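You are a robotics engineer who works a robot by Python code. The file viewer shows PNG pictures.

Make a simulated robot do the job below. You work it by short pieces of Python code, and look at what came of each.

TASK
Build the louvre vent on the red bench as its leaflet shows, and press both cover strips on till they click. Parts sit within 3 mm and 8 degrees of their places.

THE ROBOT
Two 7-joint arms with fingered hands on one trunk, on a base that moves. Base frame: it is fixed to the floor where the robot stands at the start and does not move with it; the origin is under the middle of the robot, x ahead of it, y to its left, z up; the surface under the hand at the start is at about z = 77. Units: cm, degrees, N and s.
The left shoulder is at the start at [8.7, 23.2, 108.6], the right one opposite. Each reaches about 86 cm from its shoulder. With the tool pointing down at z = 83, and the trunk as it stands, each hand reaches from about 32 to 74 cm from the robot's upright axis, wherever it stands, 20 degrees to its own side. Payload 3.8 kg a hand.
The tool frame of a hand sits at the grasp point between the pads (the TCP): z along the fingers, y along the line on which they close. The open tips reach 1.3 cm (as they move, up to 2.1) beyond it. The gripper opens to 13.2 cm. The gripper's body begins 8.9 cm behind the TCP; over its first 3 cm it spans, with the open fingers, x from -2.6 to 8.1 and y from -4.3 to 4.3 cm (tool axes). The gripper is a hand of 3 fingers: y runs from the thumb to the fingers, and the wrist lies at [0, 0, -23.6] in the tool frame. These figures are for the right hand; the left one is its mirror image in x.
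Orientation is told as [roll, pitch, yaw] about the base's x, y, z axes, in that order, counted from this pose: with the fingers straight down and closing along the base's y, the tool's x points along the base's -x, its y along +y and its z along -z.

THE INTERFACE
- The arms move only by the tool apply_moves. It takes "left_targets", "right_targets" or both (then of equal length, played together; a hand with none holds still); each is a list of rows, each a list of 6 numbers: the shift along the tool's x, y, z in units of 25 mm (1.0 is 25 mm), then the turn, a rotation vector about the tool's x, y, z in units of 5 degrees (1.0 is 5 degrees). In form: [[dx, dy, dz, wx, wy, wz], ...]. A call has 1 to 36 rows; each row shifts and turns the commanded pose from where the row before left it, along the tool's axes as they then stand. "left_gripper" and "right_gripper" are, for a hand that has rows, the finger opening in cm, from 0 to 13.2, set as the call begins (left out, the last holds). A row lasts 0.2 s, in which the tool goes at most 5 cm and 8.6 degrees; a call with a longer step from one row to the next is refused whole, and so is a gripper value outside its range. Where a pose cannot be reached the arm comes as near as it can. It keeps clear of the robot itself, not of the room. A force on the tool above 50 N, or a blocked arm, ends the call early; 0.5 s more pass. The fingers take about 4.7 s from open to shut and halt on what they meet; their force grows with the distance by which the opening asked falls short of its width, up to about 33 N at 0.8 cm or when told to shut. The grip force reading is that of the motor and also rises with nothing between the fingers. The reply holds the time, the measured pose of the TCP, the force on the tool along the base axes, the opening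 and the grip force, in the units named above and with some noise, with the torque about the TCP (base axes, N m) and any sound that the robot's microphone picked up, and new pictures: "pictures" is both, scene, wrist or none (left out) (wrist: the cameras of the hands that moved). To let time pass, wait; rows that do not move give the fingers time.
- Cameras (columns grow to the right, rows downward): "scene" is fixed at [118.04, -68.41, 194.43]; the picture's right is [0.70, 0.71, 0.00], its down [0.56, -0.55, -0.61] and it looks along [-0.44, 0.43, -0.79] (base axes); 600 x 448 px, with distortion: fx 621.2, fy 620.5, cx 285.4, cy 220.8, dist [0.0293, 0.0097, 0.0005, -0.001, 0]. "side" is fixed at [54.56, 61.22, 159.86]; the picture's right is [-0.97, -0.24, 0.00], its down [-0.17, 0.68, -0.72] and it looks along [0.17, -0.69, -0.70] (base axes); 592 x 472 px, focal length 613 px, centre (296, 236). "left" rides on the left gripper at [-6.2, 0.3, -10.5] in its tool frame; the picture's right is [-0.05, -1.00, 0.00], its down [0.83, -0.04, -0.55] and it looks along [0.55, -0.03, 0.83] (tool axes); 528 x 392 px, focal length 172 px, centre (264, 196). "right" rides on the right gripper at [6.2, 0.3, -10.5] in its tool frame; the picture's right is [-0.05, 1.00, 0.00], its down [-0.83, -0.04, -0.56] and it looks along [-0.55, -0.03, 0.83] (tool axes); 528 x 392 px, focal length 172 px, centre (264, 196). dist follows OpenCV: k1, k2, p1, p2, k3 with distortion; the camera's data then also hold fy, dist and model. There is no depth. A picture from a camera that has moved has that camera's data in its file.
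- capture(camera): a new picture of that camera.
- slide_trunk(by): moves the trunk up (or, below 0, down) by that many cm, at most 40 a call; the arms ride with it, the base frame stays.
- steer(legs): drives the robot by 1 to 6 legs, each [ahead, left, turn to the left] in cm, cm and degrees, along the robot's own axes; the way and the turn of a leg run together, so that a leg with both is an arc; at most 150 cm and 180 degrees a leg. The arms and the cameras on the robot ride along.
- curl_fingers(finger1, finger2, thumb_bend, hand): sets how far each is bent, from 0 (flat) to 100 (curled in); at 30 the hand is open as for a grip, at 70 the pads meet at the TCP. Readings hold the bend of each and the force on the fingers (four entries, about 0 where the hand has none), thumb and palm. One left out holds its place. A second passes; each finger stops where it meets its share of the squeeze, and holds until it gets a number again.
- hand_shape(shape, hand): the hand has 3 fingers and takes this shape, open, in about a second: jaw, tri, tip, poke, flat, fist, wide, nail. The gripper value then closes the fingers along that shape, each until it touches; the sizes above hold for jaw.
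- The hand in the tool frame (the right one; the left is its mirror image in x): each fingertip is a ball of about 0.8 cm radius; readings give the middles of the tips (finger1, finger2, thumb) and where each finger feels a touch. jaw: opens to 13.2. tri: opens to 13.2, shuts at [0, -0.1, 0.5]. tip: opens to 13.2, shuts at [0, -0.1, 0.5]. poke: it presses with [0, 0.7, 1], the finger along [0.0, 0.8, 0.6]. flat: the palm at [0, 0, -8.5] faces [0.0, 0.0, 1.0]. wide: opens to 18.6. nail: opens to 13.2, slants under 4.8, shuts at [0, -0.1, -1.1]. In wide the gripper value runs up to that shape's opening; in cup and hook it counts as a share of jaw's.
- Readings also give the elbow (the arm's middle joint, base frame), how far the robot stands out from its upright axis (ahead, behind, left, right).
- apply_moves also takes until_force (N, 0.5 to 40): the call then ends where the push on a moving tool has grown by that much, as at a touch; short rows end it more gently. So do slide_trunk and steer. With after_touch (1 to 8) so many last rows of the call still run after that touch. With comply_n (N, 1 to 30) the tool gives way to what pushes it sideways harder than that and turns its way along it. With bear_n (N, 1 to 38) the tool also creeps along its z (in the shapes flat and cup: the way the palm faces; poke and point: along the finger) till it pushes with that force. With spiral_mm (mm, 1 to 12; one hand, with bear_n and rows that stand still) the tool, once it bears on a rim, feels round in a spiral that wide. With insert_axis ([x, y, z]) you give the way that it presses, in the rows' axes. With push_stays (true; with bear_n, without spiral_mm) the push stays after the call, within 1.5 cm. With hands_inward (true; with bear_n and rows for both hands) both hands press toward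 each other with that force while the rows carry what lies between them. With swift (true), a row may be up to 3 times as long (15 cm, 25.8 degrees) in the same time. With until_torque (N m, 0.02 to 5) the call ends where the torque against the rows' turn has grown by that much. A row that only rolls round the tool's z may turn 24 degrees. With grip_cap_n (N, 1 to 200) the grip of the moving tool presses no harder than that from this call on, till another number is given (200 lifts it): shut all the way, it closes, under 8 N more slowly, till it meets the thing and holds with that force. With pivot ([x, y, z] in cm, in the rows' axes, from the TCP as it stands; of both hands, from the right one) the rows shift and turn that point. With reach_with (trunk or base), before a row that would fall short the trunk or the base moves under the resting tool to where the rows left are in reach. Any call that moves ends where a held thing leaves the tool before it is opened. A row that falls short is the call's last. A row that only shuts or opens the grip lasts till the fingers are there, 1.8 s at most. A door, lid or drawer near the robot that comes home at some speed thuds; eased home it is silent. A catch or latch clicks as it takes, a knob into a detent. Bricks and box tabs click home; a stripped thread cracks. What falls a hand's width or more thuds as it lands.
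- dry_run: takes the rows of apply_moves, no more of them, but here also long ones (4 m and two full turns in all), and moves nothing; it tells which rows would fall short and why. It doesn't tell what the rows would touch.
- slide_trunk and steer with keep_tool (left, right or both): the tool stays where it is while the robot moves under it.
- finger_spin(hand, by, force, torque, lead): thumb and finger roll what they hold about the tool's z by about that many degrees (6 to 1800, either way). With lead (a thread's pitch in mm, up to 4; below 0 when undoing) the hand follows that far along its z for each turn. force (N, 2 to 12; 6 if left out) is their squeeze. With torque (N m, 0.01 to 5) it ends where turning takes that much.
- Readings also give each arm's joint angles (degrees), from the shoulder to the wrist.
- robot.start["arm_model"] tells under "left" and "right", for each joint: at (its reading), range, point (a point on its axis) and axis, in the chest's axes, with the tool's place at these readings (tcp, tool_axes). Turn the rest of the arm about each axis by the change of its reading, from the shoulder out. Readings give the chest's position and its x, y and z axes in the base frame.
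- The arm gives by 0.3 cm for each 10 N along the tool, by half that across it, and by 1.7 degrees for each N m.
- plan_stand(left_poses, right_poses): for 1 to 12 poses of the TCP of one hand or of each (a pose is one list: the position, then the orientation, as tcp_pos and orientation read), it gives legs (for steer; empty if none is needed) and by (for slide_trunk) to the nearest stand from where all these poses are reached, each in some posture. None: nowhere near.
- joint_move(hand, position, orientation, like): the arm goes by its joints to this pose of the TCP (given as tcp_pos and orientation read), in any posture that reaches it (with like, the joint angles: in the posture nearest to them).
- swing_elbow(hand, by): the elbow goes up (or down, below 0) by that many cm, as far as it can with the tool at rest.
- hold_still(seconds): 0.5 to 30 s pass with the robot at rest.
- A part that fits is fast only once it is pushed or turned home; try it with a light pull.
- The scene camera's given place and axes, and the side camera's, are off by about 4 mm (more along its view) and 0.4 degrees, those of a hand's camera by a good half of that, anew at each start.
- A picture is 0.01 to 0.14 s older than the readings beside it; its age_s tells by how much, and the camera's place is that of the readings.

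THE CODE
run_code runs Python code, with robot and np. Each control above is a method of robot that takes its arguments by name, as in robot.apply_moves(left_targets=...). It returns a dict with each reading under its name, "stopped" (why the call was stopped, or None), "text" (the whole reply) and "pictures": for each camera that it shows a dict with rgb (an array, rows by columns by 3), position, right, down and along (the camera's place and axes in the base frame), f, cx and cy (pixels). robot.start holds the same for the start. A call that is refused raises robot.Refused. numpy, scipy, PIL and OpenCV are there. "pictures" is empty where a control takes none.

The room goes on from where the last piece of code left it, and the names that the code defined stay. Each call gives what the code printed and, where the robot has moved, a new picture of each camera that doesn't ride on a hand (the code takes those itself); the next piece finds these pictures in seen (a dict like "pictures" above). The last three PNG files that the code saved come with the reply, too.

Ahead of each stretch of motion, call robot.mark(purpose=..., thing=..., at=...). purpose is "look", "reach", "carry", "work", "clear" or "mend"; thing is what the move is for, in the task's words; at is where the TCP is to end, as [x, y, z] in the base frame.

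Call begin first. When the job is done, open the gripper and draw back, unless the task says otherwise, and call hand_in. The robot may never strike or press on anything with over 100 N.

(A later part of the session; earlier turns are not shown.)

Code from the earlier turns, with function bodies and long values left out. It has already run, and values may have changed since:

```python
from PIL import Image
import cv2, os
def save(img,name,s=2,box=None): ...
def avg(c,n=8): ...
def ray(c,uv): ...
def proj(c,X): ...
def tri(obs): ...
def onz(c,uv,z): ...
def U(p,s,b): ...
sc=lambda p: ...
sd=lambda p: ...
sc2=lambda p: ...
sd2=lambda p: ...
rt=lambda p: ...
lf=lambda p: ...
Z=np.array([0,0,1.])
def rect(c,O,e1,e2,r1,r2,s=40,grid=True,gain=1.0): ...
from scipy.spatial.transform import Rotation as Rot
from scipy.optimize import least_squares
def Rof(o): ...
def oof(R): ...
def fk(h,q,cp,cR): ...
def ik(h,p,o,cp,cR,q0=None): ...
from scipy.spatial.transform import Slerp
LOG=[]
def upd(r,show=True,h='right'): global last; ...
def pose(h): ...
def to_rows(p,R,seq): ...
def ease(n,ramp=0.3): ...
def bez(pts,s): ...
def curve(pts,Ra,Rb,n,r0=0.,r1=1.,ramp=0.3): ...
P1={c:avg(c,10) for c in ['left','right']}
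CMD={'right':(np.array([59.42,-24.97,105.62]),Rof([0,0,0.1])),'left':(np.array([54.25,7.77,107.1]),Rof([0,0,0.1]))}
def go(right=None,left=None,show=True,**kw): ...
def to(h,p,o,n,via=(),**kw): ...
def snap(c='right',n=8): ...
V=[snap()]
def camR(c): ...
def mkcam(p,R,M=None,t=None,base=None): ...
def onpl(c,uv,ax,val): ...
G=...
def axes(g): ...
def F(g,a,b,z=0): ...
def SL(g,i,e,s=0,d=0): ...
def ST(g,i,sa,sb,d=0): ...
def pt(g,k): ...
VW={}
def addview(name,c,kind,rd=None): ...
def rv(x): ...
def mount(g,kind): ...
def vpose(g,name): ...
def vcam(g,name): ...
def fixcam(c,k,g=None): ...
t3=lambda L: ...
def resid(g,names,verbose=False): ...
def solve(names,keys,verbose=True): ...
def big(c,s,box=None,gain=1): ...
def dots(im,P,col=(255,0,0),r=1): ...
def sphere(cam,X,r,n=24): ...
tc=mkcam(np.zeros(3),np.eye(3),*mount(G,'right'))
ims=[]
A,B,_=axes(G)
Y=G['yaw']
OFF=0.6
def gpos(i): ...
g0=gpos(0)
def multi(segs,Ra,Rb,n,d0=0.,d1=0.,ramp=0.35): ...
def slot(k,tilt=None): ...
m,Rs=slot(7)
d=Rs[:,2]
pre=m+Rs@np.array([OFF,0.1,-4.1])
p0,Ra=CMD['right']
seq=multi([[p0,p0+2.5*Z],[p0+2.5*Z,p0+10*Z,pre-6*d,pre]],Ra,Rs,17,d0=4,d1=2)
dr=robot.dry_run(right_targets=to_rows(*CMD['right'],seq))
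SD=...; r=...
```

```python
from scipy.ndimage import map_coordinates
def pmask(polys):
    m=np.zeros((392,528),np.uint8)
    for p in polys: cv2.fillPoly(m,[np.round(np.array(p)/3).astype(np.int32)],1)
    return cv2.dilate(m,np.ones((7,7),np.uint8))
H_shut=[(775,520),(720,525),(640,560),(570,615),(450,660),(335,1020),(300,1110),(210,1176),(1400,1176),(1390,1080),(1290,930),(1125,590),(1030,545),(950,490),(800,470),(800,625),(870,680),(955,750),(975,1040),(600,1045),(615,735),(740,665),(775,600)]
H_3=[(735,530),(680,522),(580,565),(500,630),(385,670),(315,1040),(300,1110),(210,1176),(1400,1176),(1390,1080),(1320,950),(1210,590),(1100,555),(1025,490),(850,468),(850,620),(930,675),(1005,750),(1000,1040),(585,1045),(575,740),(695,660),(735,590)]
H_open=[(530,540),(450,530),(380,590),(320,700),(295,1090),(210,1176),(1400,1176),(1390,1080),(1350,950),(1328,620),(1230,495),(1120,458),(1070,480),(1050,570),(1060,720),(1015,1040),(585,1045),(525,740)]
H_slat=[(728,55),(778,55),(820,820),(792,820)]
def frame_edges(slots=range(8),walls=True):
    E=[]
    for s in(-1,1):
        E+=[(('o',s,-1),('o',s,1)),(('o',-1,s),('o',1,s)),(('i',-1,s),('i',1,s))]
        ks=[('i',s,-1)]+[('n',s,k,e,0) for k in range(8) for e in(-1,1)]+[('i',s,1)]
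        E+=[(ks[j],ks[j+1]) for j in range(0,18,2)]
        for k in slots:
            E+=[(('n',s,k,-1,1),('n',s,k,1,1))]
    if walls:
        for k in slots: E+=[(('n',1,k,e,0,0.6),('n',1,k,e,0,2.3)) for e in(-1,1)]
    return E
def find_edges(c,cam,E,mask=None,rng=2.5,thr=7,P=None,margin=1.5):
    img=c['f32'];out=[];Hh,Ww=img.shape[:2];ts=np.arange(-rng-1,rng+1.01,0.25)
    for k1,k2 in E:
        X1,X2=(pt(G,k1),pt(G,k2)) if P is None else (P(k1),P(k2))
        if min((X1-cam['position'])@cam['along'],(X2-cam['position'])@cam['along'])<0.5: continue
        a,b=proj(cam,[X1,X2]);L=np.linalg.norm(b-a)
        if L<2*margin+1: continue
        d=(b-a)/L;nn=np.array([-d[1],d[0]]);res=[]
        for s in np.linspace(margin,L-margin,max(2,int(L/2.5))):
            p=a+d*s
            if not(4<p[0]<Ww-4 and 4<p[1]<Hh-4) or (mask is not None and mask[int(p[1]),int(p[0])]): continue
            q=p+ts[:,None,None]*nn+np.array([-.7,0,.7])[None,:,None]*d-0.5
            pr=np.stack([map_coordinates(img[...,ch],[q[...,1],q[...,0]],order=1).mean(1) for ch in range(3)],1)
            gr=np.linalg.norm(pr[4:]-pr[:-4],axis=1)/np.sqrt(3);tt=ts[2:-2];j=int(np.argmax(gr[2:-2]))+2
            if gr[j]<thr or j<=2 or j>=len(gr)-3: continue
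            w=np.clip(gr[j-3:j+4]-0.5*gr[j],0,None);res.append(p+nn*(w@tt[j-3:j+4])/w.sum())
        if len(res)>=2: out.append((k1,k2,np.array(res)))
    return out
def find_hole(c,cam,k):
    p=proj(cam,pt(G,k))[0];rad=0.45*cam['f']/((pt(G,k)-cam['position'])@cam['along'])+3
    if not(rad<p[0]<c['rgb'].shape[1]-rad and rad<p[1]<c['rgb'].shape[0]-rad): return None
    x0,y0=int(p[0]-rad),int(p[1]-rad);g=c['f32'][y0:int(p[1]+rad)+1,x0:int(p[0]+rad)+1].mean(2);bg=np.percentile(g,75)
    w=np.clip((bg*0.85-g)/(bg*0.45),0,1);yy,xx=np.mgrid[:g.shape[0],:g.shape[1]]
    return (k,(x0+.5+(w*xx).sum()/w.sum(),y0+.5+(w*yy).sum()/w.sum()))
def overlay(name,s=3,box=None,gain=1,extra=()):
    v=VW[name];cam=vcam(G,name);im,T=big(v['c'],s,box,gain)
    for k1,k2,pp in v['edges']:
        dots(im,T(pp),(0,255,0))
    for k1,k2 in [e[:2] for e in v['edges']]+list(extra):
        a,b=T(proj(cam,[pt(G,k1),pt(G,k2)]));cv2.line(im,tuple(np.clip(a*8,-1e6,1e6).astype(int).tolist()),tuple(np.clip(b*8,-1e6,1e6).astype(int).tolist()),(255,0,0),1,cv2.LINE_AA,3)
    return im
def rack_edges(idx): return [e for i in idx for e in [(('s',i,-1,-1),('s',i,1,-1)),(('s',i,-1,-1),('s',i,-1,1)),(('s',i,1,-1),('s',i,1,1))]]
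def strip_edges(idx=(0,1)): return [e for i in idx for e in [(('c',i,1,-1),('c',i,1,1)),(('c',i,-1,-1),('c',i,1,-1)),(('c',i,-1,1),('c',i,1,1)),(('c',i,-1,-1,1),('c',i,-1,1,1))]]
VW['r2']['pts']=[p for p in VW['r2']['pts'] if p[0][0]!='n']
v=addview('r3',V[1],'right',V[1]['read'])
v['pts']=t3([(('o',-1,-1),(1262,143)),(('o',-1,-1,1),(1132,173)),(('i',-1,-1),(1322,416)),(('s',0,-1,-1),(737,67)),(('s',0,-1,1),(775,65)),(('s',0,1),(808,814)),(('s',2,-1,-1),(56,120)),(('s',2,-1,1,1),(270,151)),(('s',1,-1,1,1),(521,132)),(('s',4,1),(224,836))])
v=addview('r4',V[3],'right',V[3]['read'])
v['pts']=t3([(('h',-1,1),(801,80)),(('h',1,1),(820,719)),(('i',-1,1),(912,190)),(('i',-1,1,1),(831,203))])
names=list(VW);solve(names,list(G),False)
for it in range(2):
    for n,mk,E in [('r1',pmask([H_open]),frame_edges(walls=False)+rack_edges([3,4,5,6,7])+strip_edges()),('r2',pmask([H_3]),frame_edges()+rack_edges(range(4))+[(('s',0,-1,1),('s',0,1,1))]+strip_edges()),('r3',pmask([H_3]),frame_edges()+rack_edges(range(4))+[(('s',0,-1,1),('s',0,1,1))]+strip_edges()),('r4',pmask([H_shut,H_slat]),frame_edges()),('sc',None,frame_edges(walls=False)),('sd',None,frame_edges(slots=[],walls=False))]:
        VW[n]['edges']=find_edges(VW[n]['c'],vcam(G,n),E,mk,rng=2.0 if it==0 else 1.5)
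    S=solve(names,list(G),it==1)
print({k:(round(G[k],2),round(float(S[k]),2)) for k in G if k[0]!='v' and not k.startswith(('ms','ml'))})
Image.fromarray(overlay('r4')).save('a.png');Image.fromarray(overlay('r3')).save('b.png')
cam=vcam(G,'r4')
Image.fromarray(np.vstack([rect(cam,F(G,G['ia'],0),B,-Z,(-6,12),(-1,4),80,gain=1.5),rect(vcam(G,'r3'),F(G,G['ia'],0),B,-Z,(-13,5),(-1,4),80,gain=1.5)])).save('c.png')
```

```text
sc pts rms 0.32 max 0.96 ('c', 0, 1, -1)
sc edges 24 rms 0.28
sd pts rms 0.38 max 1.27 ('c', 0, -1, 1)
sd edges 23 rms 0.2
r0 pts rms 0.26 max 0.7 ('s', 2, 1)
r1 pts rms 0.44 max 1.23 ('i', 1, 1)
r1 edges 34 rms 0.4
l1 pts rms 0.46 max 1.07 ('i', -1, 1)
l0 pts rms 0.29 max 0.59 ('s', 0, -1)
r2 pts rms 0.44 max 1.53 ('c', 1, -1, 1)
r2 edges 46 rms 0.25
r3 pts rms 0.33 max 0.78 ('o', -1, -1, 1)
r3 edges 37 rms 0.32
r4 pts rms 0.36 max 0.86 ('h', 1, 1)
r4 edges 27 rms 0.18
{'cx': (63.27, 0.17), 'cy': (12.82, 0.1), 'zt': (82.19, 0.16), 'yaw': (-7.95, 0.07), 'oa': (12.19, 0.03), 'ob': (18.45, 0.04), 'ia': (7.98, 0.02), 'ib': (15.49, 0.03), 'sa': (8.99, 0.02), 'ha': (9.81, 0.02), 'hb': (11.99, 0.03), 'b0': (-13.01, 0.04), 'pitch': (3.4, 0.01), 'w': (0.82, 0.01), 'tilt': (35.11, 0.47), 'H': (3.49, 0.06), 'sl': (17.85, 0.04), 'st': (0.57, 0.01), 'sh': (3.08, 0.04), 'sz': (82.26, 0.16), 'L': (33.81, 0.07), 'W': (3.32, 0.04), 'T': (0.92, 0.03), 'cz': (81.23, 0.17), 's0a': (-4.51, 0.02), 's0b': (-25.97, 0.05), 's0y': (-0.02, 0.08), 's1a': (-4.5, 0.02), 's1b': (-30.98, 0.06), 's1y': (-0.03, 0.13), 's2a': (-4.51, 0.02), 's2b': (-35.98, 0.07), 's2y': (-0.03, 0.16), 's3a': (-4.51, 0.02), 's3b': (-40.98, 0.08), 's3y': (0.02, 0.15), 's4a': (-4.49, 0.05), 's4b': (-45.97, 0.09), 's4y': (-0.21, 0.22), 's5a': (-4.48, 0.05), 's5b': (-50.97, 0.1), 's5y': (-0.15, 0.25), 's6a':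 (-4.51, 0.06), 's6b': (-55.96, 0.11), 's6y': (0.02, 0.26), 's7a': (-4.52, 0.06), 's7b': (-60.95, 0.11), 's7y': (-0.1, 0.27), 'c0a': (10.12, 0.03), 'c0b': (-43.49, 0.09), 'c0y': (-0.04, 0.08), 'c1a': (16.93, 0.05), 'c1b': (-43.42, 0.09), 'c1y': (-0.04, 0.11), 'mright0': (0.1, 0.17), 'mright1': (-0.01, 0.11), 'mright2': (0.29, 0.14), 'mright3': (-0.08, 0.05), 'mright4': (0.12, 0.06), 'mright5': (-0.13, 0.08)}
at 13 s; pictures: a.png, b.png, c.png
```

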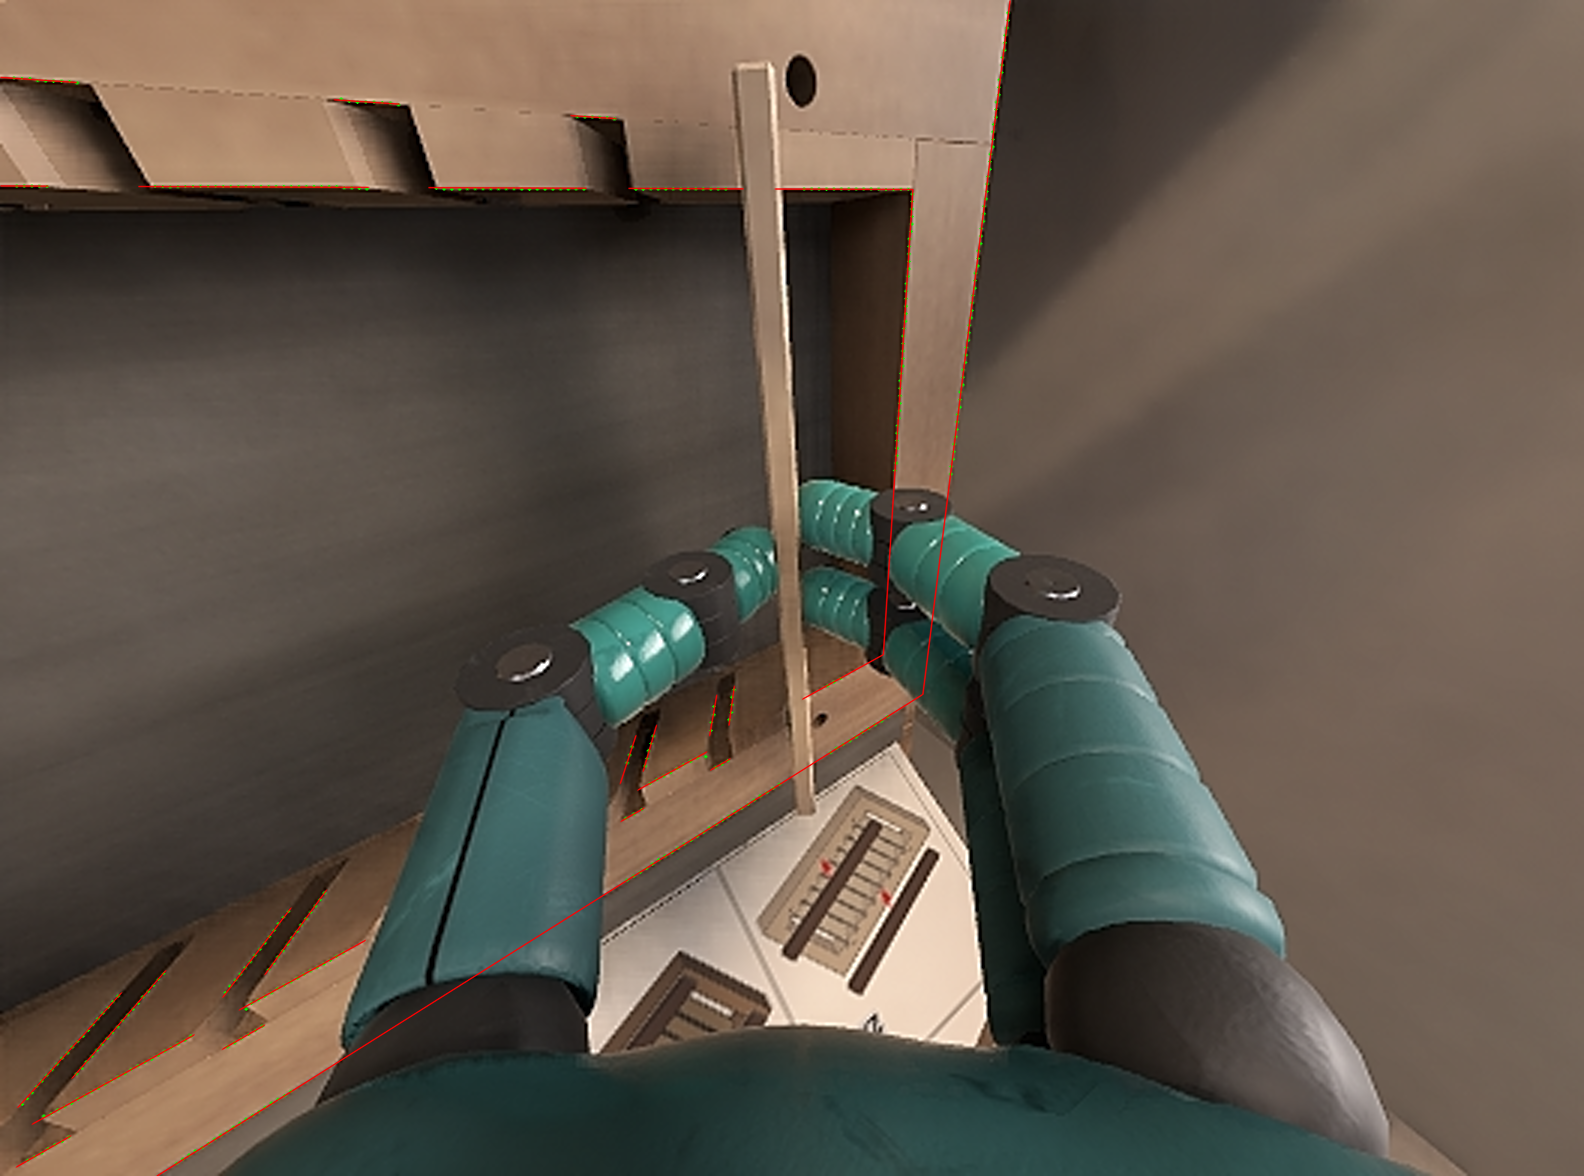

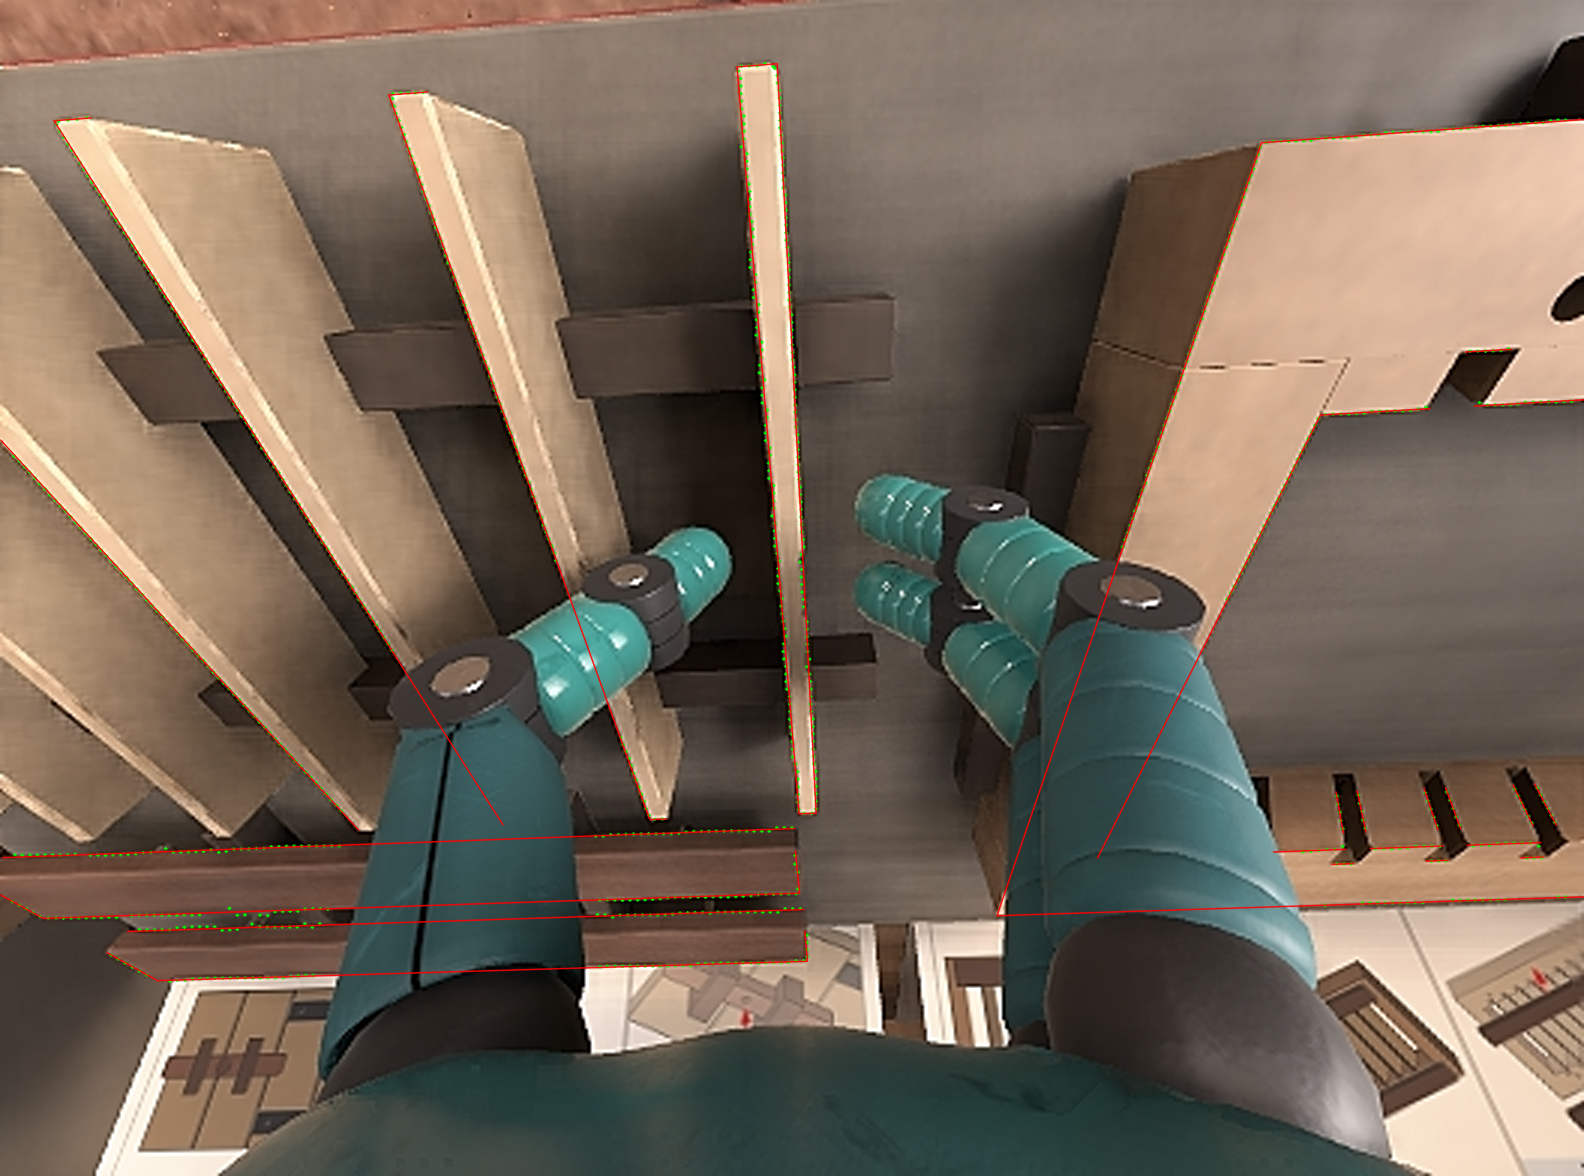

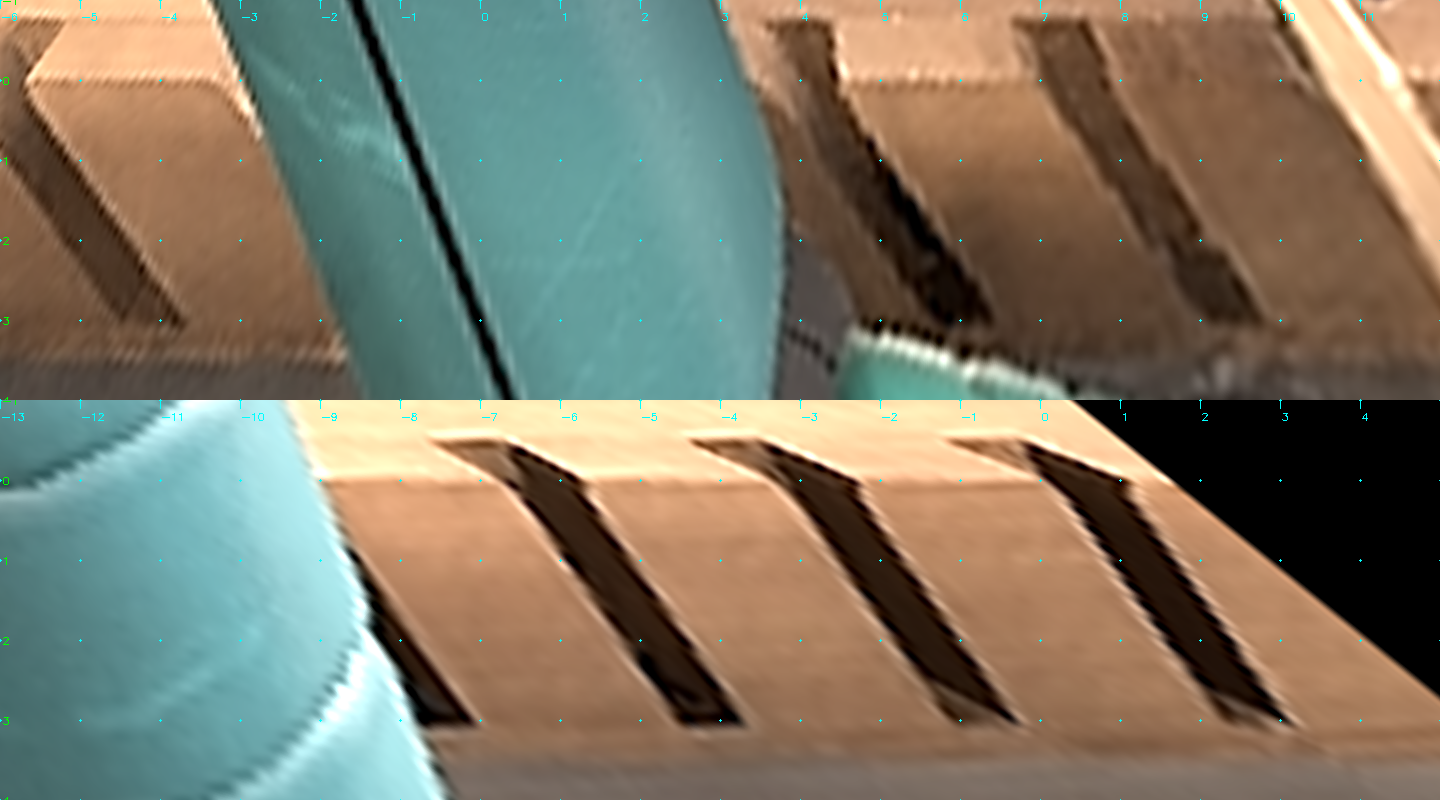

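```python
A,B,_=axes(G);Y=G['yaw'];G['tilt']=35.0
def toolcam(c=None): return mkcam(np.zeros(3),np.eye(3),*mount(G,'right'),base=c)
def hs_pt(x,k):
    e,s,dd=k;return np.array(x[:3])+rv(x[3:6])@np.array([-e*G['sl']/2,s*G['st']/2,dd*G['sh']])
HE=[((-1,-1,0),(1,-1,0)),((-1,1,0),(1,1,0)),((-1,-1,0),(-1,1,0)),((1,-1,0),(1,1,0))]
def fit_obj(c,cam,Pf,E,x0,sig,mask=None,rngs=(3,1.5),thr=7,verbose=True):
    x=np.array(x0,float);x0=x.copy()
    for rng in rngs:
        ed=find_edges(c,cam,E,mask,rng=rng,P=lambda k:Pf(x,k),thr=thr)
        def f(x,raw=False):
            o=[]
            for k1,k2,pp in ed:
                a,b=proj(cam,[Pf(x,k1),Pf(x,k2)]);d=(b-a)/np.linalg.norm(b-a);r_=(pp-a)@np.array([-d[1],d[0]]);o.append(r_ if raw else r_/0.3/np.sqrt(max(1,len(pp)/6)))
            return o if raw else np.r_[np.concatenate(o),(x-x0)/sig]
        x=least_squares(f,x,loss='soft_l1').x
    if verbose: print('   fit',[(len(r_),round(float(r_.mean()),2),round(float(r_.std()),2)) for r_ in f(x,True)])
    return x
p3,R3=vpose(G,'r3')
xs=np.r_[R3.T@(SL(G,0,0)-p3),np.degrees(Rot.from_matrix(R3.T@Rof([0,0,Y])).as_rotvec())];print('rack slat in tool',xs,p3,oof(R3))
for i in (1,2,3):
    x=fit_obj(V[i],toolcam(),hs_pt,HE,xs,np.array([.5,.5,.3,.01,.15,2]));print(i,x.round(3).tolist())
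def slat_err(x,p,R,k):
    m,Rs=slot(k);o={}
    for nm,kk in [('near top',(-1,0,0)),('near bot',(-1,0,1)),('far top',(1,0,0)),('far bot',(1,0,1))]:
        o[nm]=(Rs.T@(p+R@hs_pt(x,kk)-m)+np.array([kk[0]*G['sl']/2,0,0])).round(3).tolist()
    return o
p4,R4=vpose(G,'r4');print(p4,oof(R4),CMD['right'][0],oof(CMD['right'][1]))
print(slat_err(x,p4,R4,7))
cam=fixcam(SD,'side');im,T=big(SD,9,(222,385,378,472),1.5)
dots(im,T(proj(cam,[p4+R4@hs_pt(x,(e,s,dd)) for e in(-1,1) for s,dd in((-1,0),(1,0),(1,1))])),r=2)
dots(im,T(proj(cam,[pt(G,('n',s,7,e,bk)) for s in(-1,1) for e in(-1,1) for bk in(0,1)])),(0,0,255),r=2)
Image.fromarray(im).save('a.png')
```

```text
rack slat in tool [-0.53 -0.02 -0.16  0.23  0.17 -0.41] [ 54.69 -12.17  82.1 ] [ 0.23 -0.17 -8.36]
   fit [(99, 0.08, 0.55), (98, -0.05, 0.34), (4, -0.01, 0.21), (2, -0.01, 0.05)]
1 [-0.523, -0.025, -0.15, 0.23, 0.164, -0.326]
   fit [(98, 0.07, 0.55), (100, -0.02, 0.37), (5, 0.04, 0.26), (2, -0.0, 0.03)]
2 [-0.516, -0.081, -0.249, 0.23, 0.168, -0.402]
   fit [(99, -0.03, 0.62), (90, 0.09, 0.5), (5, -0.12, 0.45), (2, 0.01, 0.0)]
3 [-0.567, -0.062, -0.21, 0.23, 0.169, -0.42]
[63.86 21.59 85.69] [34.82  0.05 -7.89] [63.9  21.67 85.68] [35.    0.   -8.02]
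{'near top': [0.058, 0.243, -4.257], 'near bot': [0.071, 0.221, -1.173], 'far top': [0.059, 0.38, -4.181], 'far bot': [0.072, 0.358, -1.097]}
at 13 s; pictures: a.png
```

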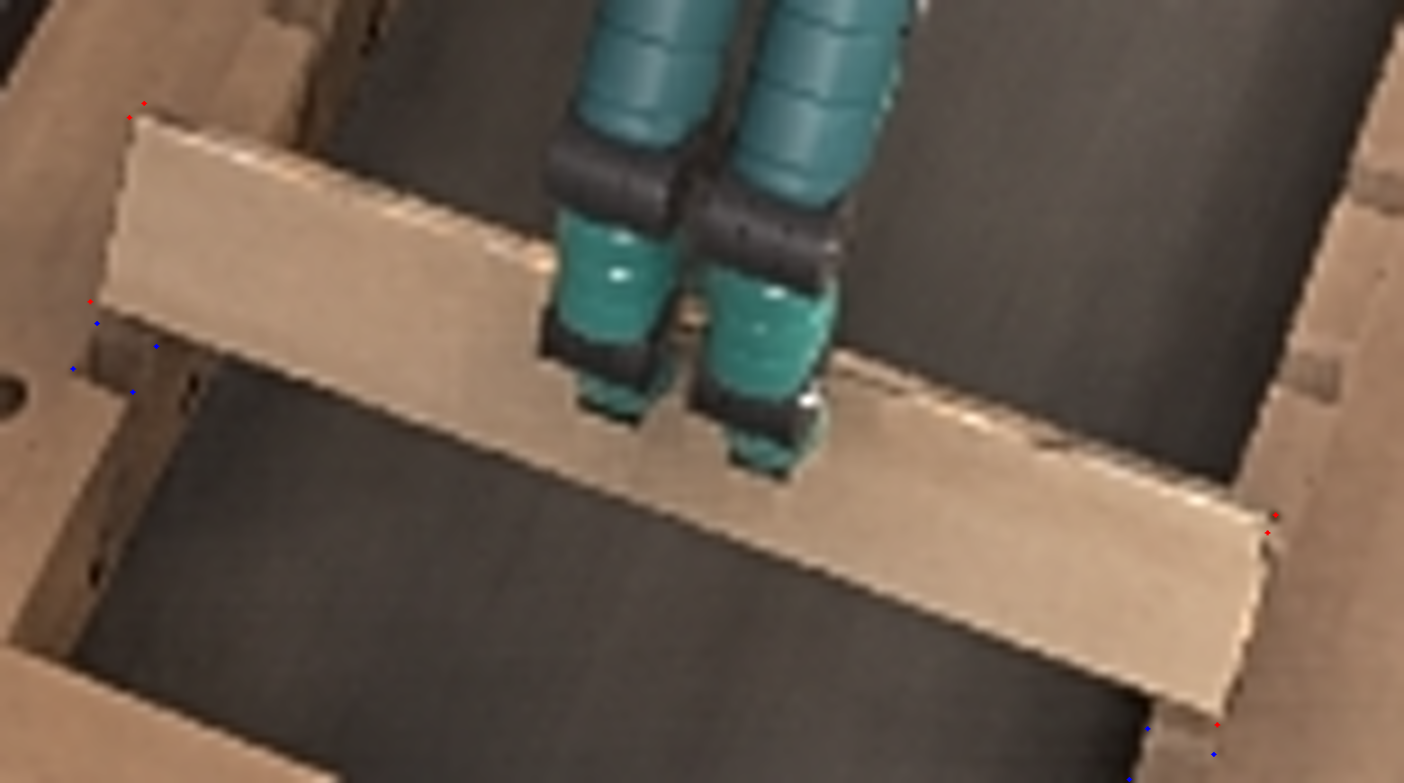

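```python
x2=fit_obj(V[2],toolcam(),hs_pt,HE,xs,np.array([.5,.5,.3,.01,.15,2]))
def ends(cs,x):
    rows=[]
    for box in [(236,12,268,40),(252,252,284,280)]:
        row=[]
        for c in cs:
            im,T=big(c,14,box);dots(im,T(proj(toolcam(),[hs_pt(x,(e,s,0)) for e in(-1,1) for s in(-1,1)])),r=2);row.append(im)
        rows.append(np.hstack(row))
    return np.vstack(rows)
Image.fromarray(ends(V[1:4],x2)).save('a.png')
im,T=big(V[3],9,(170,10,320,80),1.2)
cam=vcam(G,'r4')
dots(im,T(proj(cam,[pt(G,('n',-1,k,e,bk)) for k in(6,7) for e in(-1,1) for bk in(0,1)])),(0,0,255),r=2)
dots(im,T(proj(cam,[p4+R4@hs_pt(x2,(e,s,1)) for e in(-1,1) for s in(-1,1)])),r=2)
im2,T=big(V[3],9,(170,205,320,280),1.5)
dots(im2,T(proj(cam,[pt(G,('n',1,k,e,bk,dd)) for k in(6,7) for e in(-1,1) for bk,dd in((0,0),(1,0),(0,3))])),(0,0,255),r=2)
dots(im2,T(proj(cam,[p4+R4@hs_pt(x2,(e,s,1)) for e in(-1,1) for s in(-1,1)])),r=2)
Image.fromarray(np.vstack([im,im2])).save('b.png')
print(slat_err(x2,p4,R4,7))
```

```text
fit [(98, 0.07, 0.55), (100, -0.02, 0.37), (5, 0.04, 0.26), (2, -0.0, 0.03)]
{'near top': [0.109, 0.227, -4.296], 'near bot': [0.122, 0.205, -1.212], 'far top': [0.11, 0.358, -4.221], 'far bot': [0.123, 0.336, -1.137]}
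at 13 s; pictures: a.png, b.png
```

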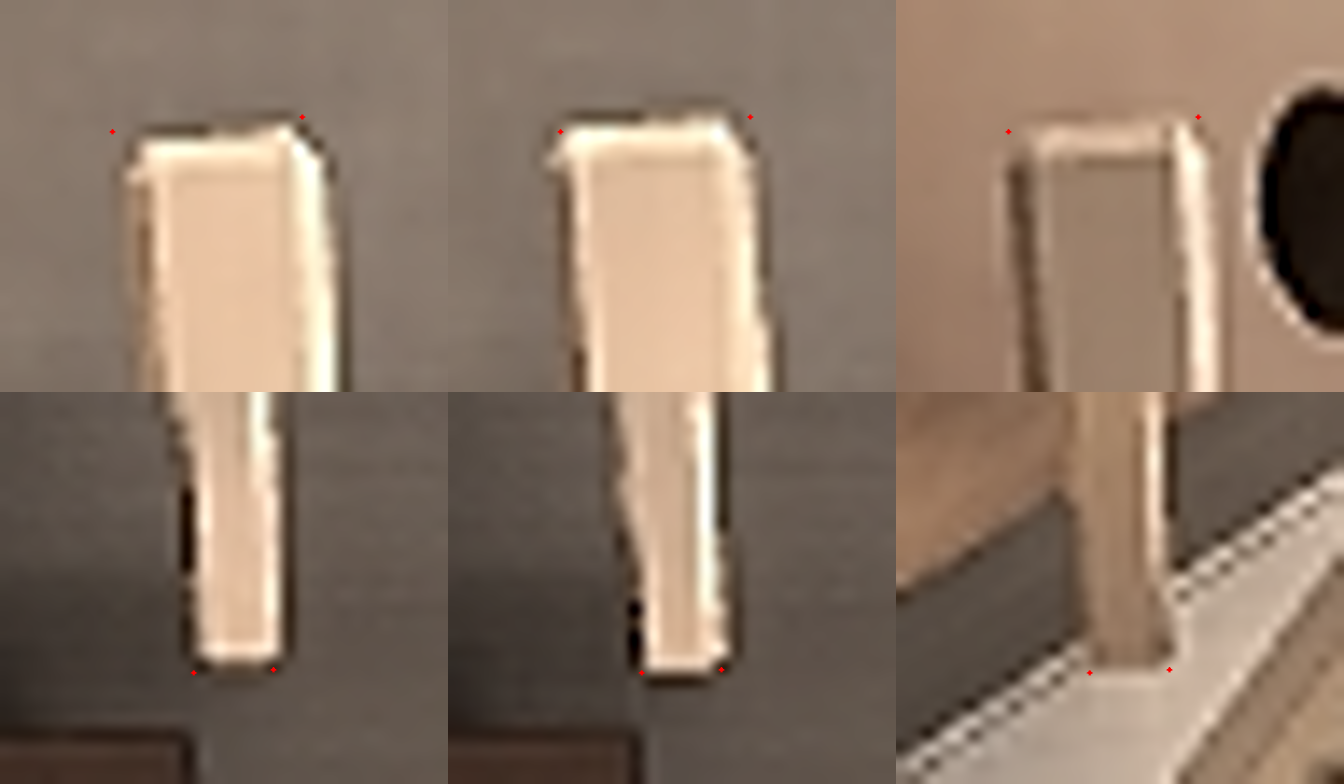

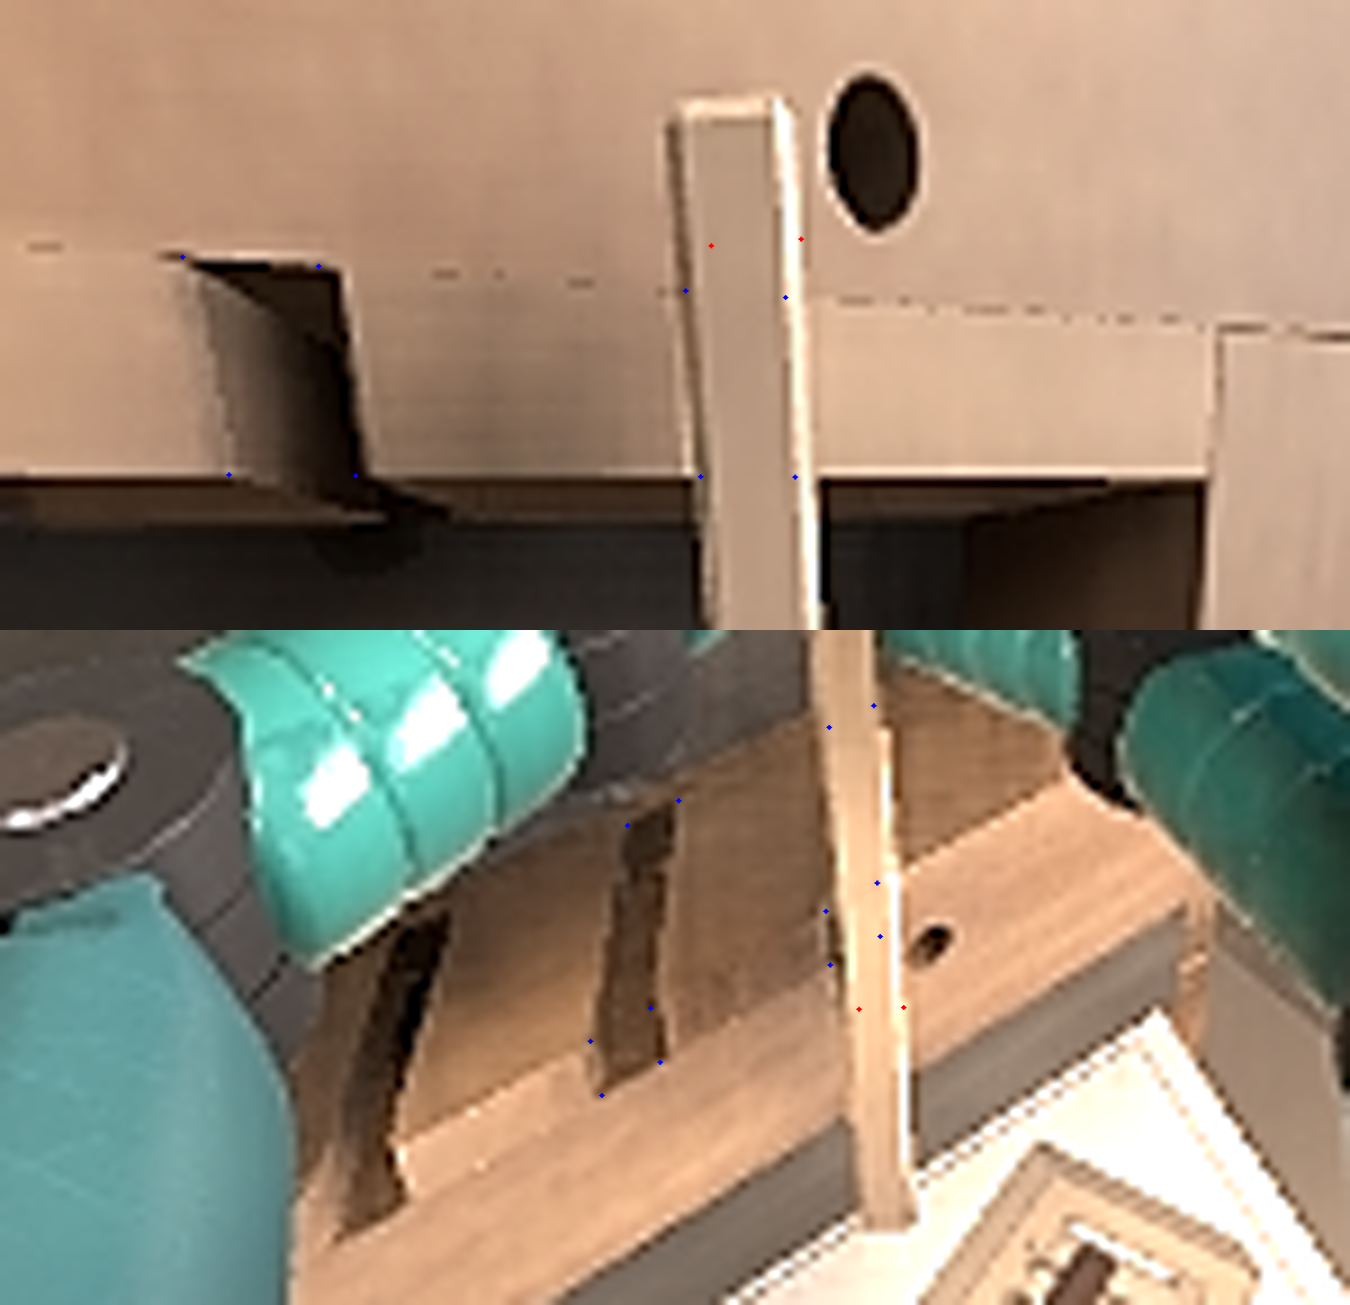

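```python
NV=[5]
def localize(c,mask,E,holes=(),kind='right',verbose=True):
    n=f'r{NV[0]}';NV[0]+=1;v=addview(n,c,kind,c['read']);keys=[f'v{n}_{j}' for j in range(6)]
    for rng in (3.5,2,1.5):
        cam=vcam(G,n);v['edges']=find_edges(c,cam,E,mask,rng=rng)
        v['pts']=[]
        for k in holes:
            if (pt(G,k)-cam['position'])@cam['along']<1: continue
            h=find_hole(c,cam,k)
            if h is not None and np.isfinite(h[1][0]) and not mask[int(h[1][1]),int(h[1][0])]: v['pts'].append(h)
        S=solve([n],keys,verbose and rng==1.5)
    return n
def aligned(x,k,s):
    m,Rs=slot(k);Rt=Rs@rv(x[3:6]).T;return m+Rs[:,2]*s-Rt@x[:3],Rt
def corr(target,meas,h='right'):
    pc,Rc=CMD[h];return pc+target[0]-meas[0],target[1]@meas[1].T@Rc
xg=x2.copy();xg[0]=-0.53
pt_,Rt=corr(aligned(xg,7,-3.55),(p4,R4));print(pt_,oof(Rt))
robot.mark(purpose='carry',thing='first slat',at=aligned(xg,7,0.3)[0].tolist())
r=go(right=to('right',pt_,Rt,2))
V.append(snap())
MS=pmask([H_shut,H_slat])
n=localize(V[-1],MS,frame_edges())
print(slat_err(xg,*vpose(G,n),7))
Image.fromarray(overlay(n)).save('a.png')
```

```text
[64.02 21.83 84.93] [35.41  0.05 -8.51]
t 14.0 stop None tcp_pos=[63.86, 21.67, 85.02] orientation=[35.5, 0.1, -8.3] wrist_force=[-0.6, 0.3, 0.1] ft_torque=[-0.04, -0.03, -0.01] grip_width=0.21 grip_force=19.7
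    {'right_touch': [[1.08, 0.3, 0.54], [-1.17, 0.19, 0.5], [0.06, -0.42, 0.41]], "right joints allow a turn about the tool's z of": [200.0, -180.0]}
    right meas-target [-0.16 -0.16  0.09] [0.09 0.05 0.21]
r5 edges 25 rms 0.16
{'near top': [0.072, 0.013, -3.55], 'near bot': [0.073, 0.031, -0.466], 'far top': [0.072, 0.01, -3.544], 'far bot': [0.073, 0.028, -0.46]}
at 14 s; pictures: scene, side, a.png
```

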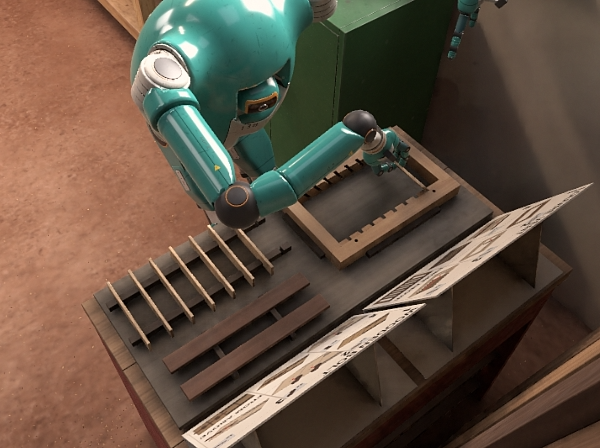

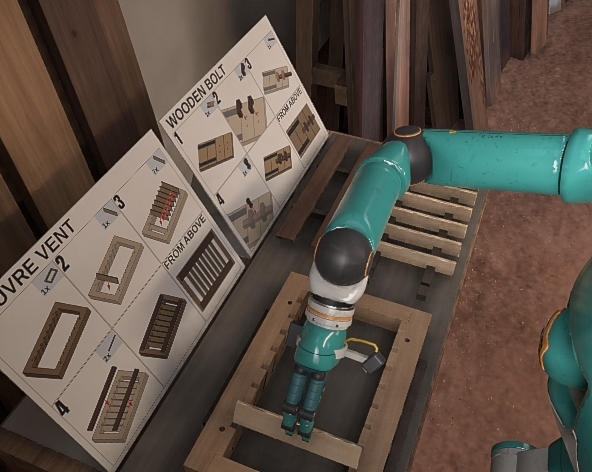

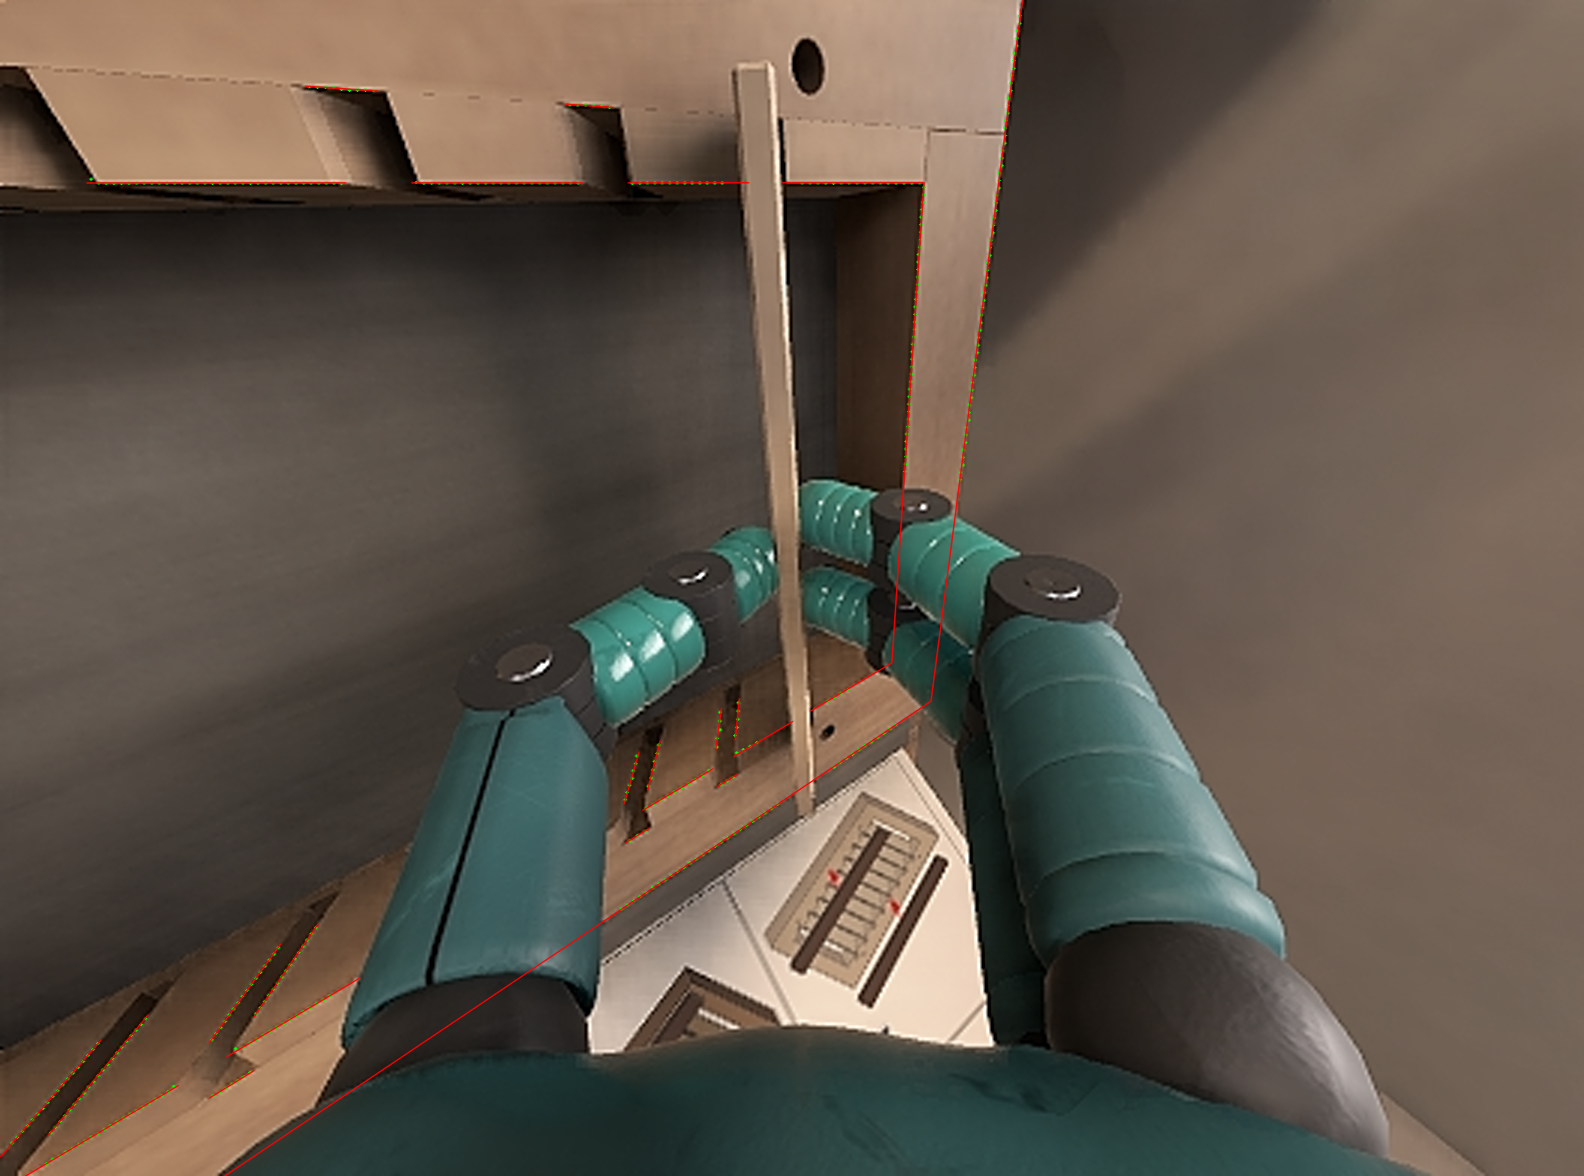

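```python
def insert(x,k,meas,ss,f=4):
    seq=[corr(aligned(x,k,s),meas) for s in ss]
    return go(right=seq,until_force=f)
meas=vpose(G,n)
r=insert(xg,7,meas,[-3.45,-3.2,-2.9,-2.5,-2.0,-1.5,-1.0,-0.5,-0.1,0.2,0.4,0.55,0.7])
V.append(snap())
n=localize(V[-1],MS,frame_edges())
x=fit_obj(V[-1],toolcam(),hs_pt,HE,xg,np.array([.5,.5,.3,.01,.15,2]));print(x,xg)
print(slat_err(x,*vpose(G,n),7))
save(V[-1]['rgb'],'a.png',3);SD=avg('side',6);save(SD['rgb'],'b.png',5,(170,255,450,472))
```

```text
t 17.3 stop stopped in row 13 (right hand): the force on the tool changed by as much as was asked; the commanded pose now lies on the row's line, as far along as the tool got tcp_pos=[64.32, 24.07, 81.6] orientation=[35.0, -0.3, -8.4] wrist_force=[-0.1, -1.0, 1.1] ft_torque=[0.0, -0.02, 0.0] grip_width=0.19 grip_force=19.7
    {'right_touch': [[1.12, 0.23, 0.52], [-1.19, 0.17, 0.44], [-0.03, -0.4, 0.42]], "right joints allow a turn about the tool's z of": [210.0, -180.0], 'stopped in row 13 (right hand)': "the force on the tool changed by as much as was asked; the commanded pose now lies on the row's line, as far along as the tool got"}
    right meas-target [-0.11 -0.15  0.15] [-0.09 -0.32  0.11]
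r6 edges 16 rms 0.42
   fit [(101, 0.03, 0.63), (90, 0.0, 0.36), (4, -0.01, 0.13)]
[-0.53 -0.07 -0.35  0.23  0.17 -0.23] [-0.53 -0.08 -0.25  0.23  0.17 -0.4 ]
{'near top': [-0.049, 0.08, 0.474], 'near bot': [-0.063, 0.077, 3.558], 'far top': [-0.049, 0.06, 0.392], 'far bot': [-0.063, 0.057, 3.476]}
at 17 s; pictures: scene, side, a.png, b.png
```

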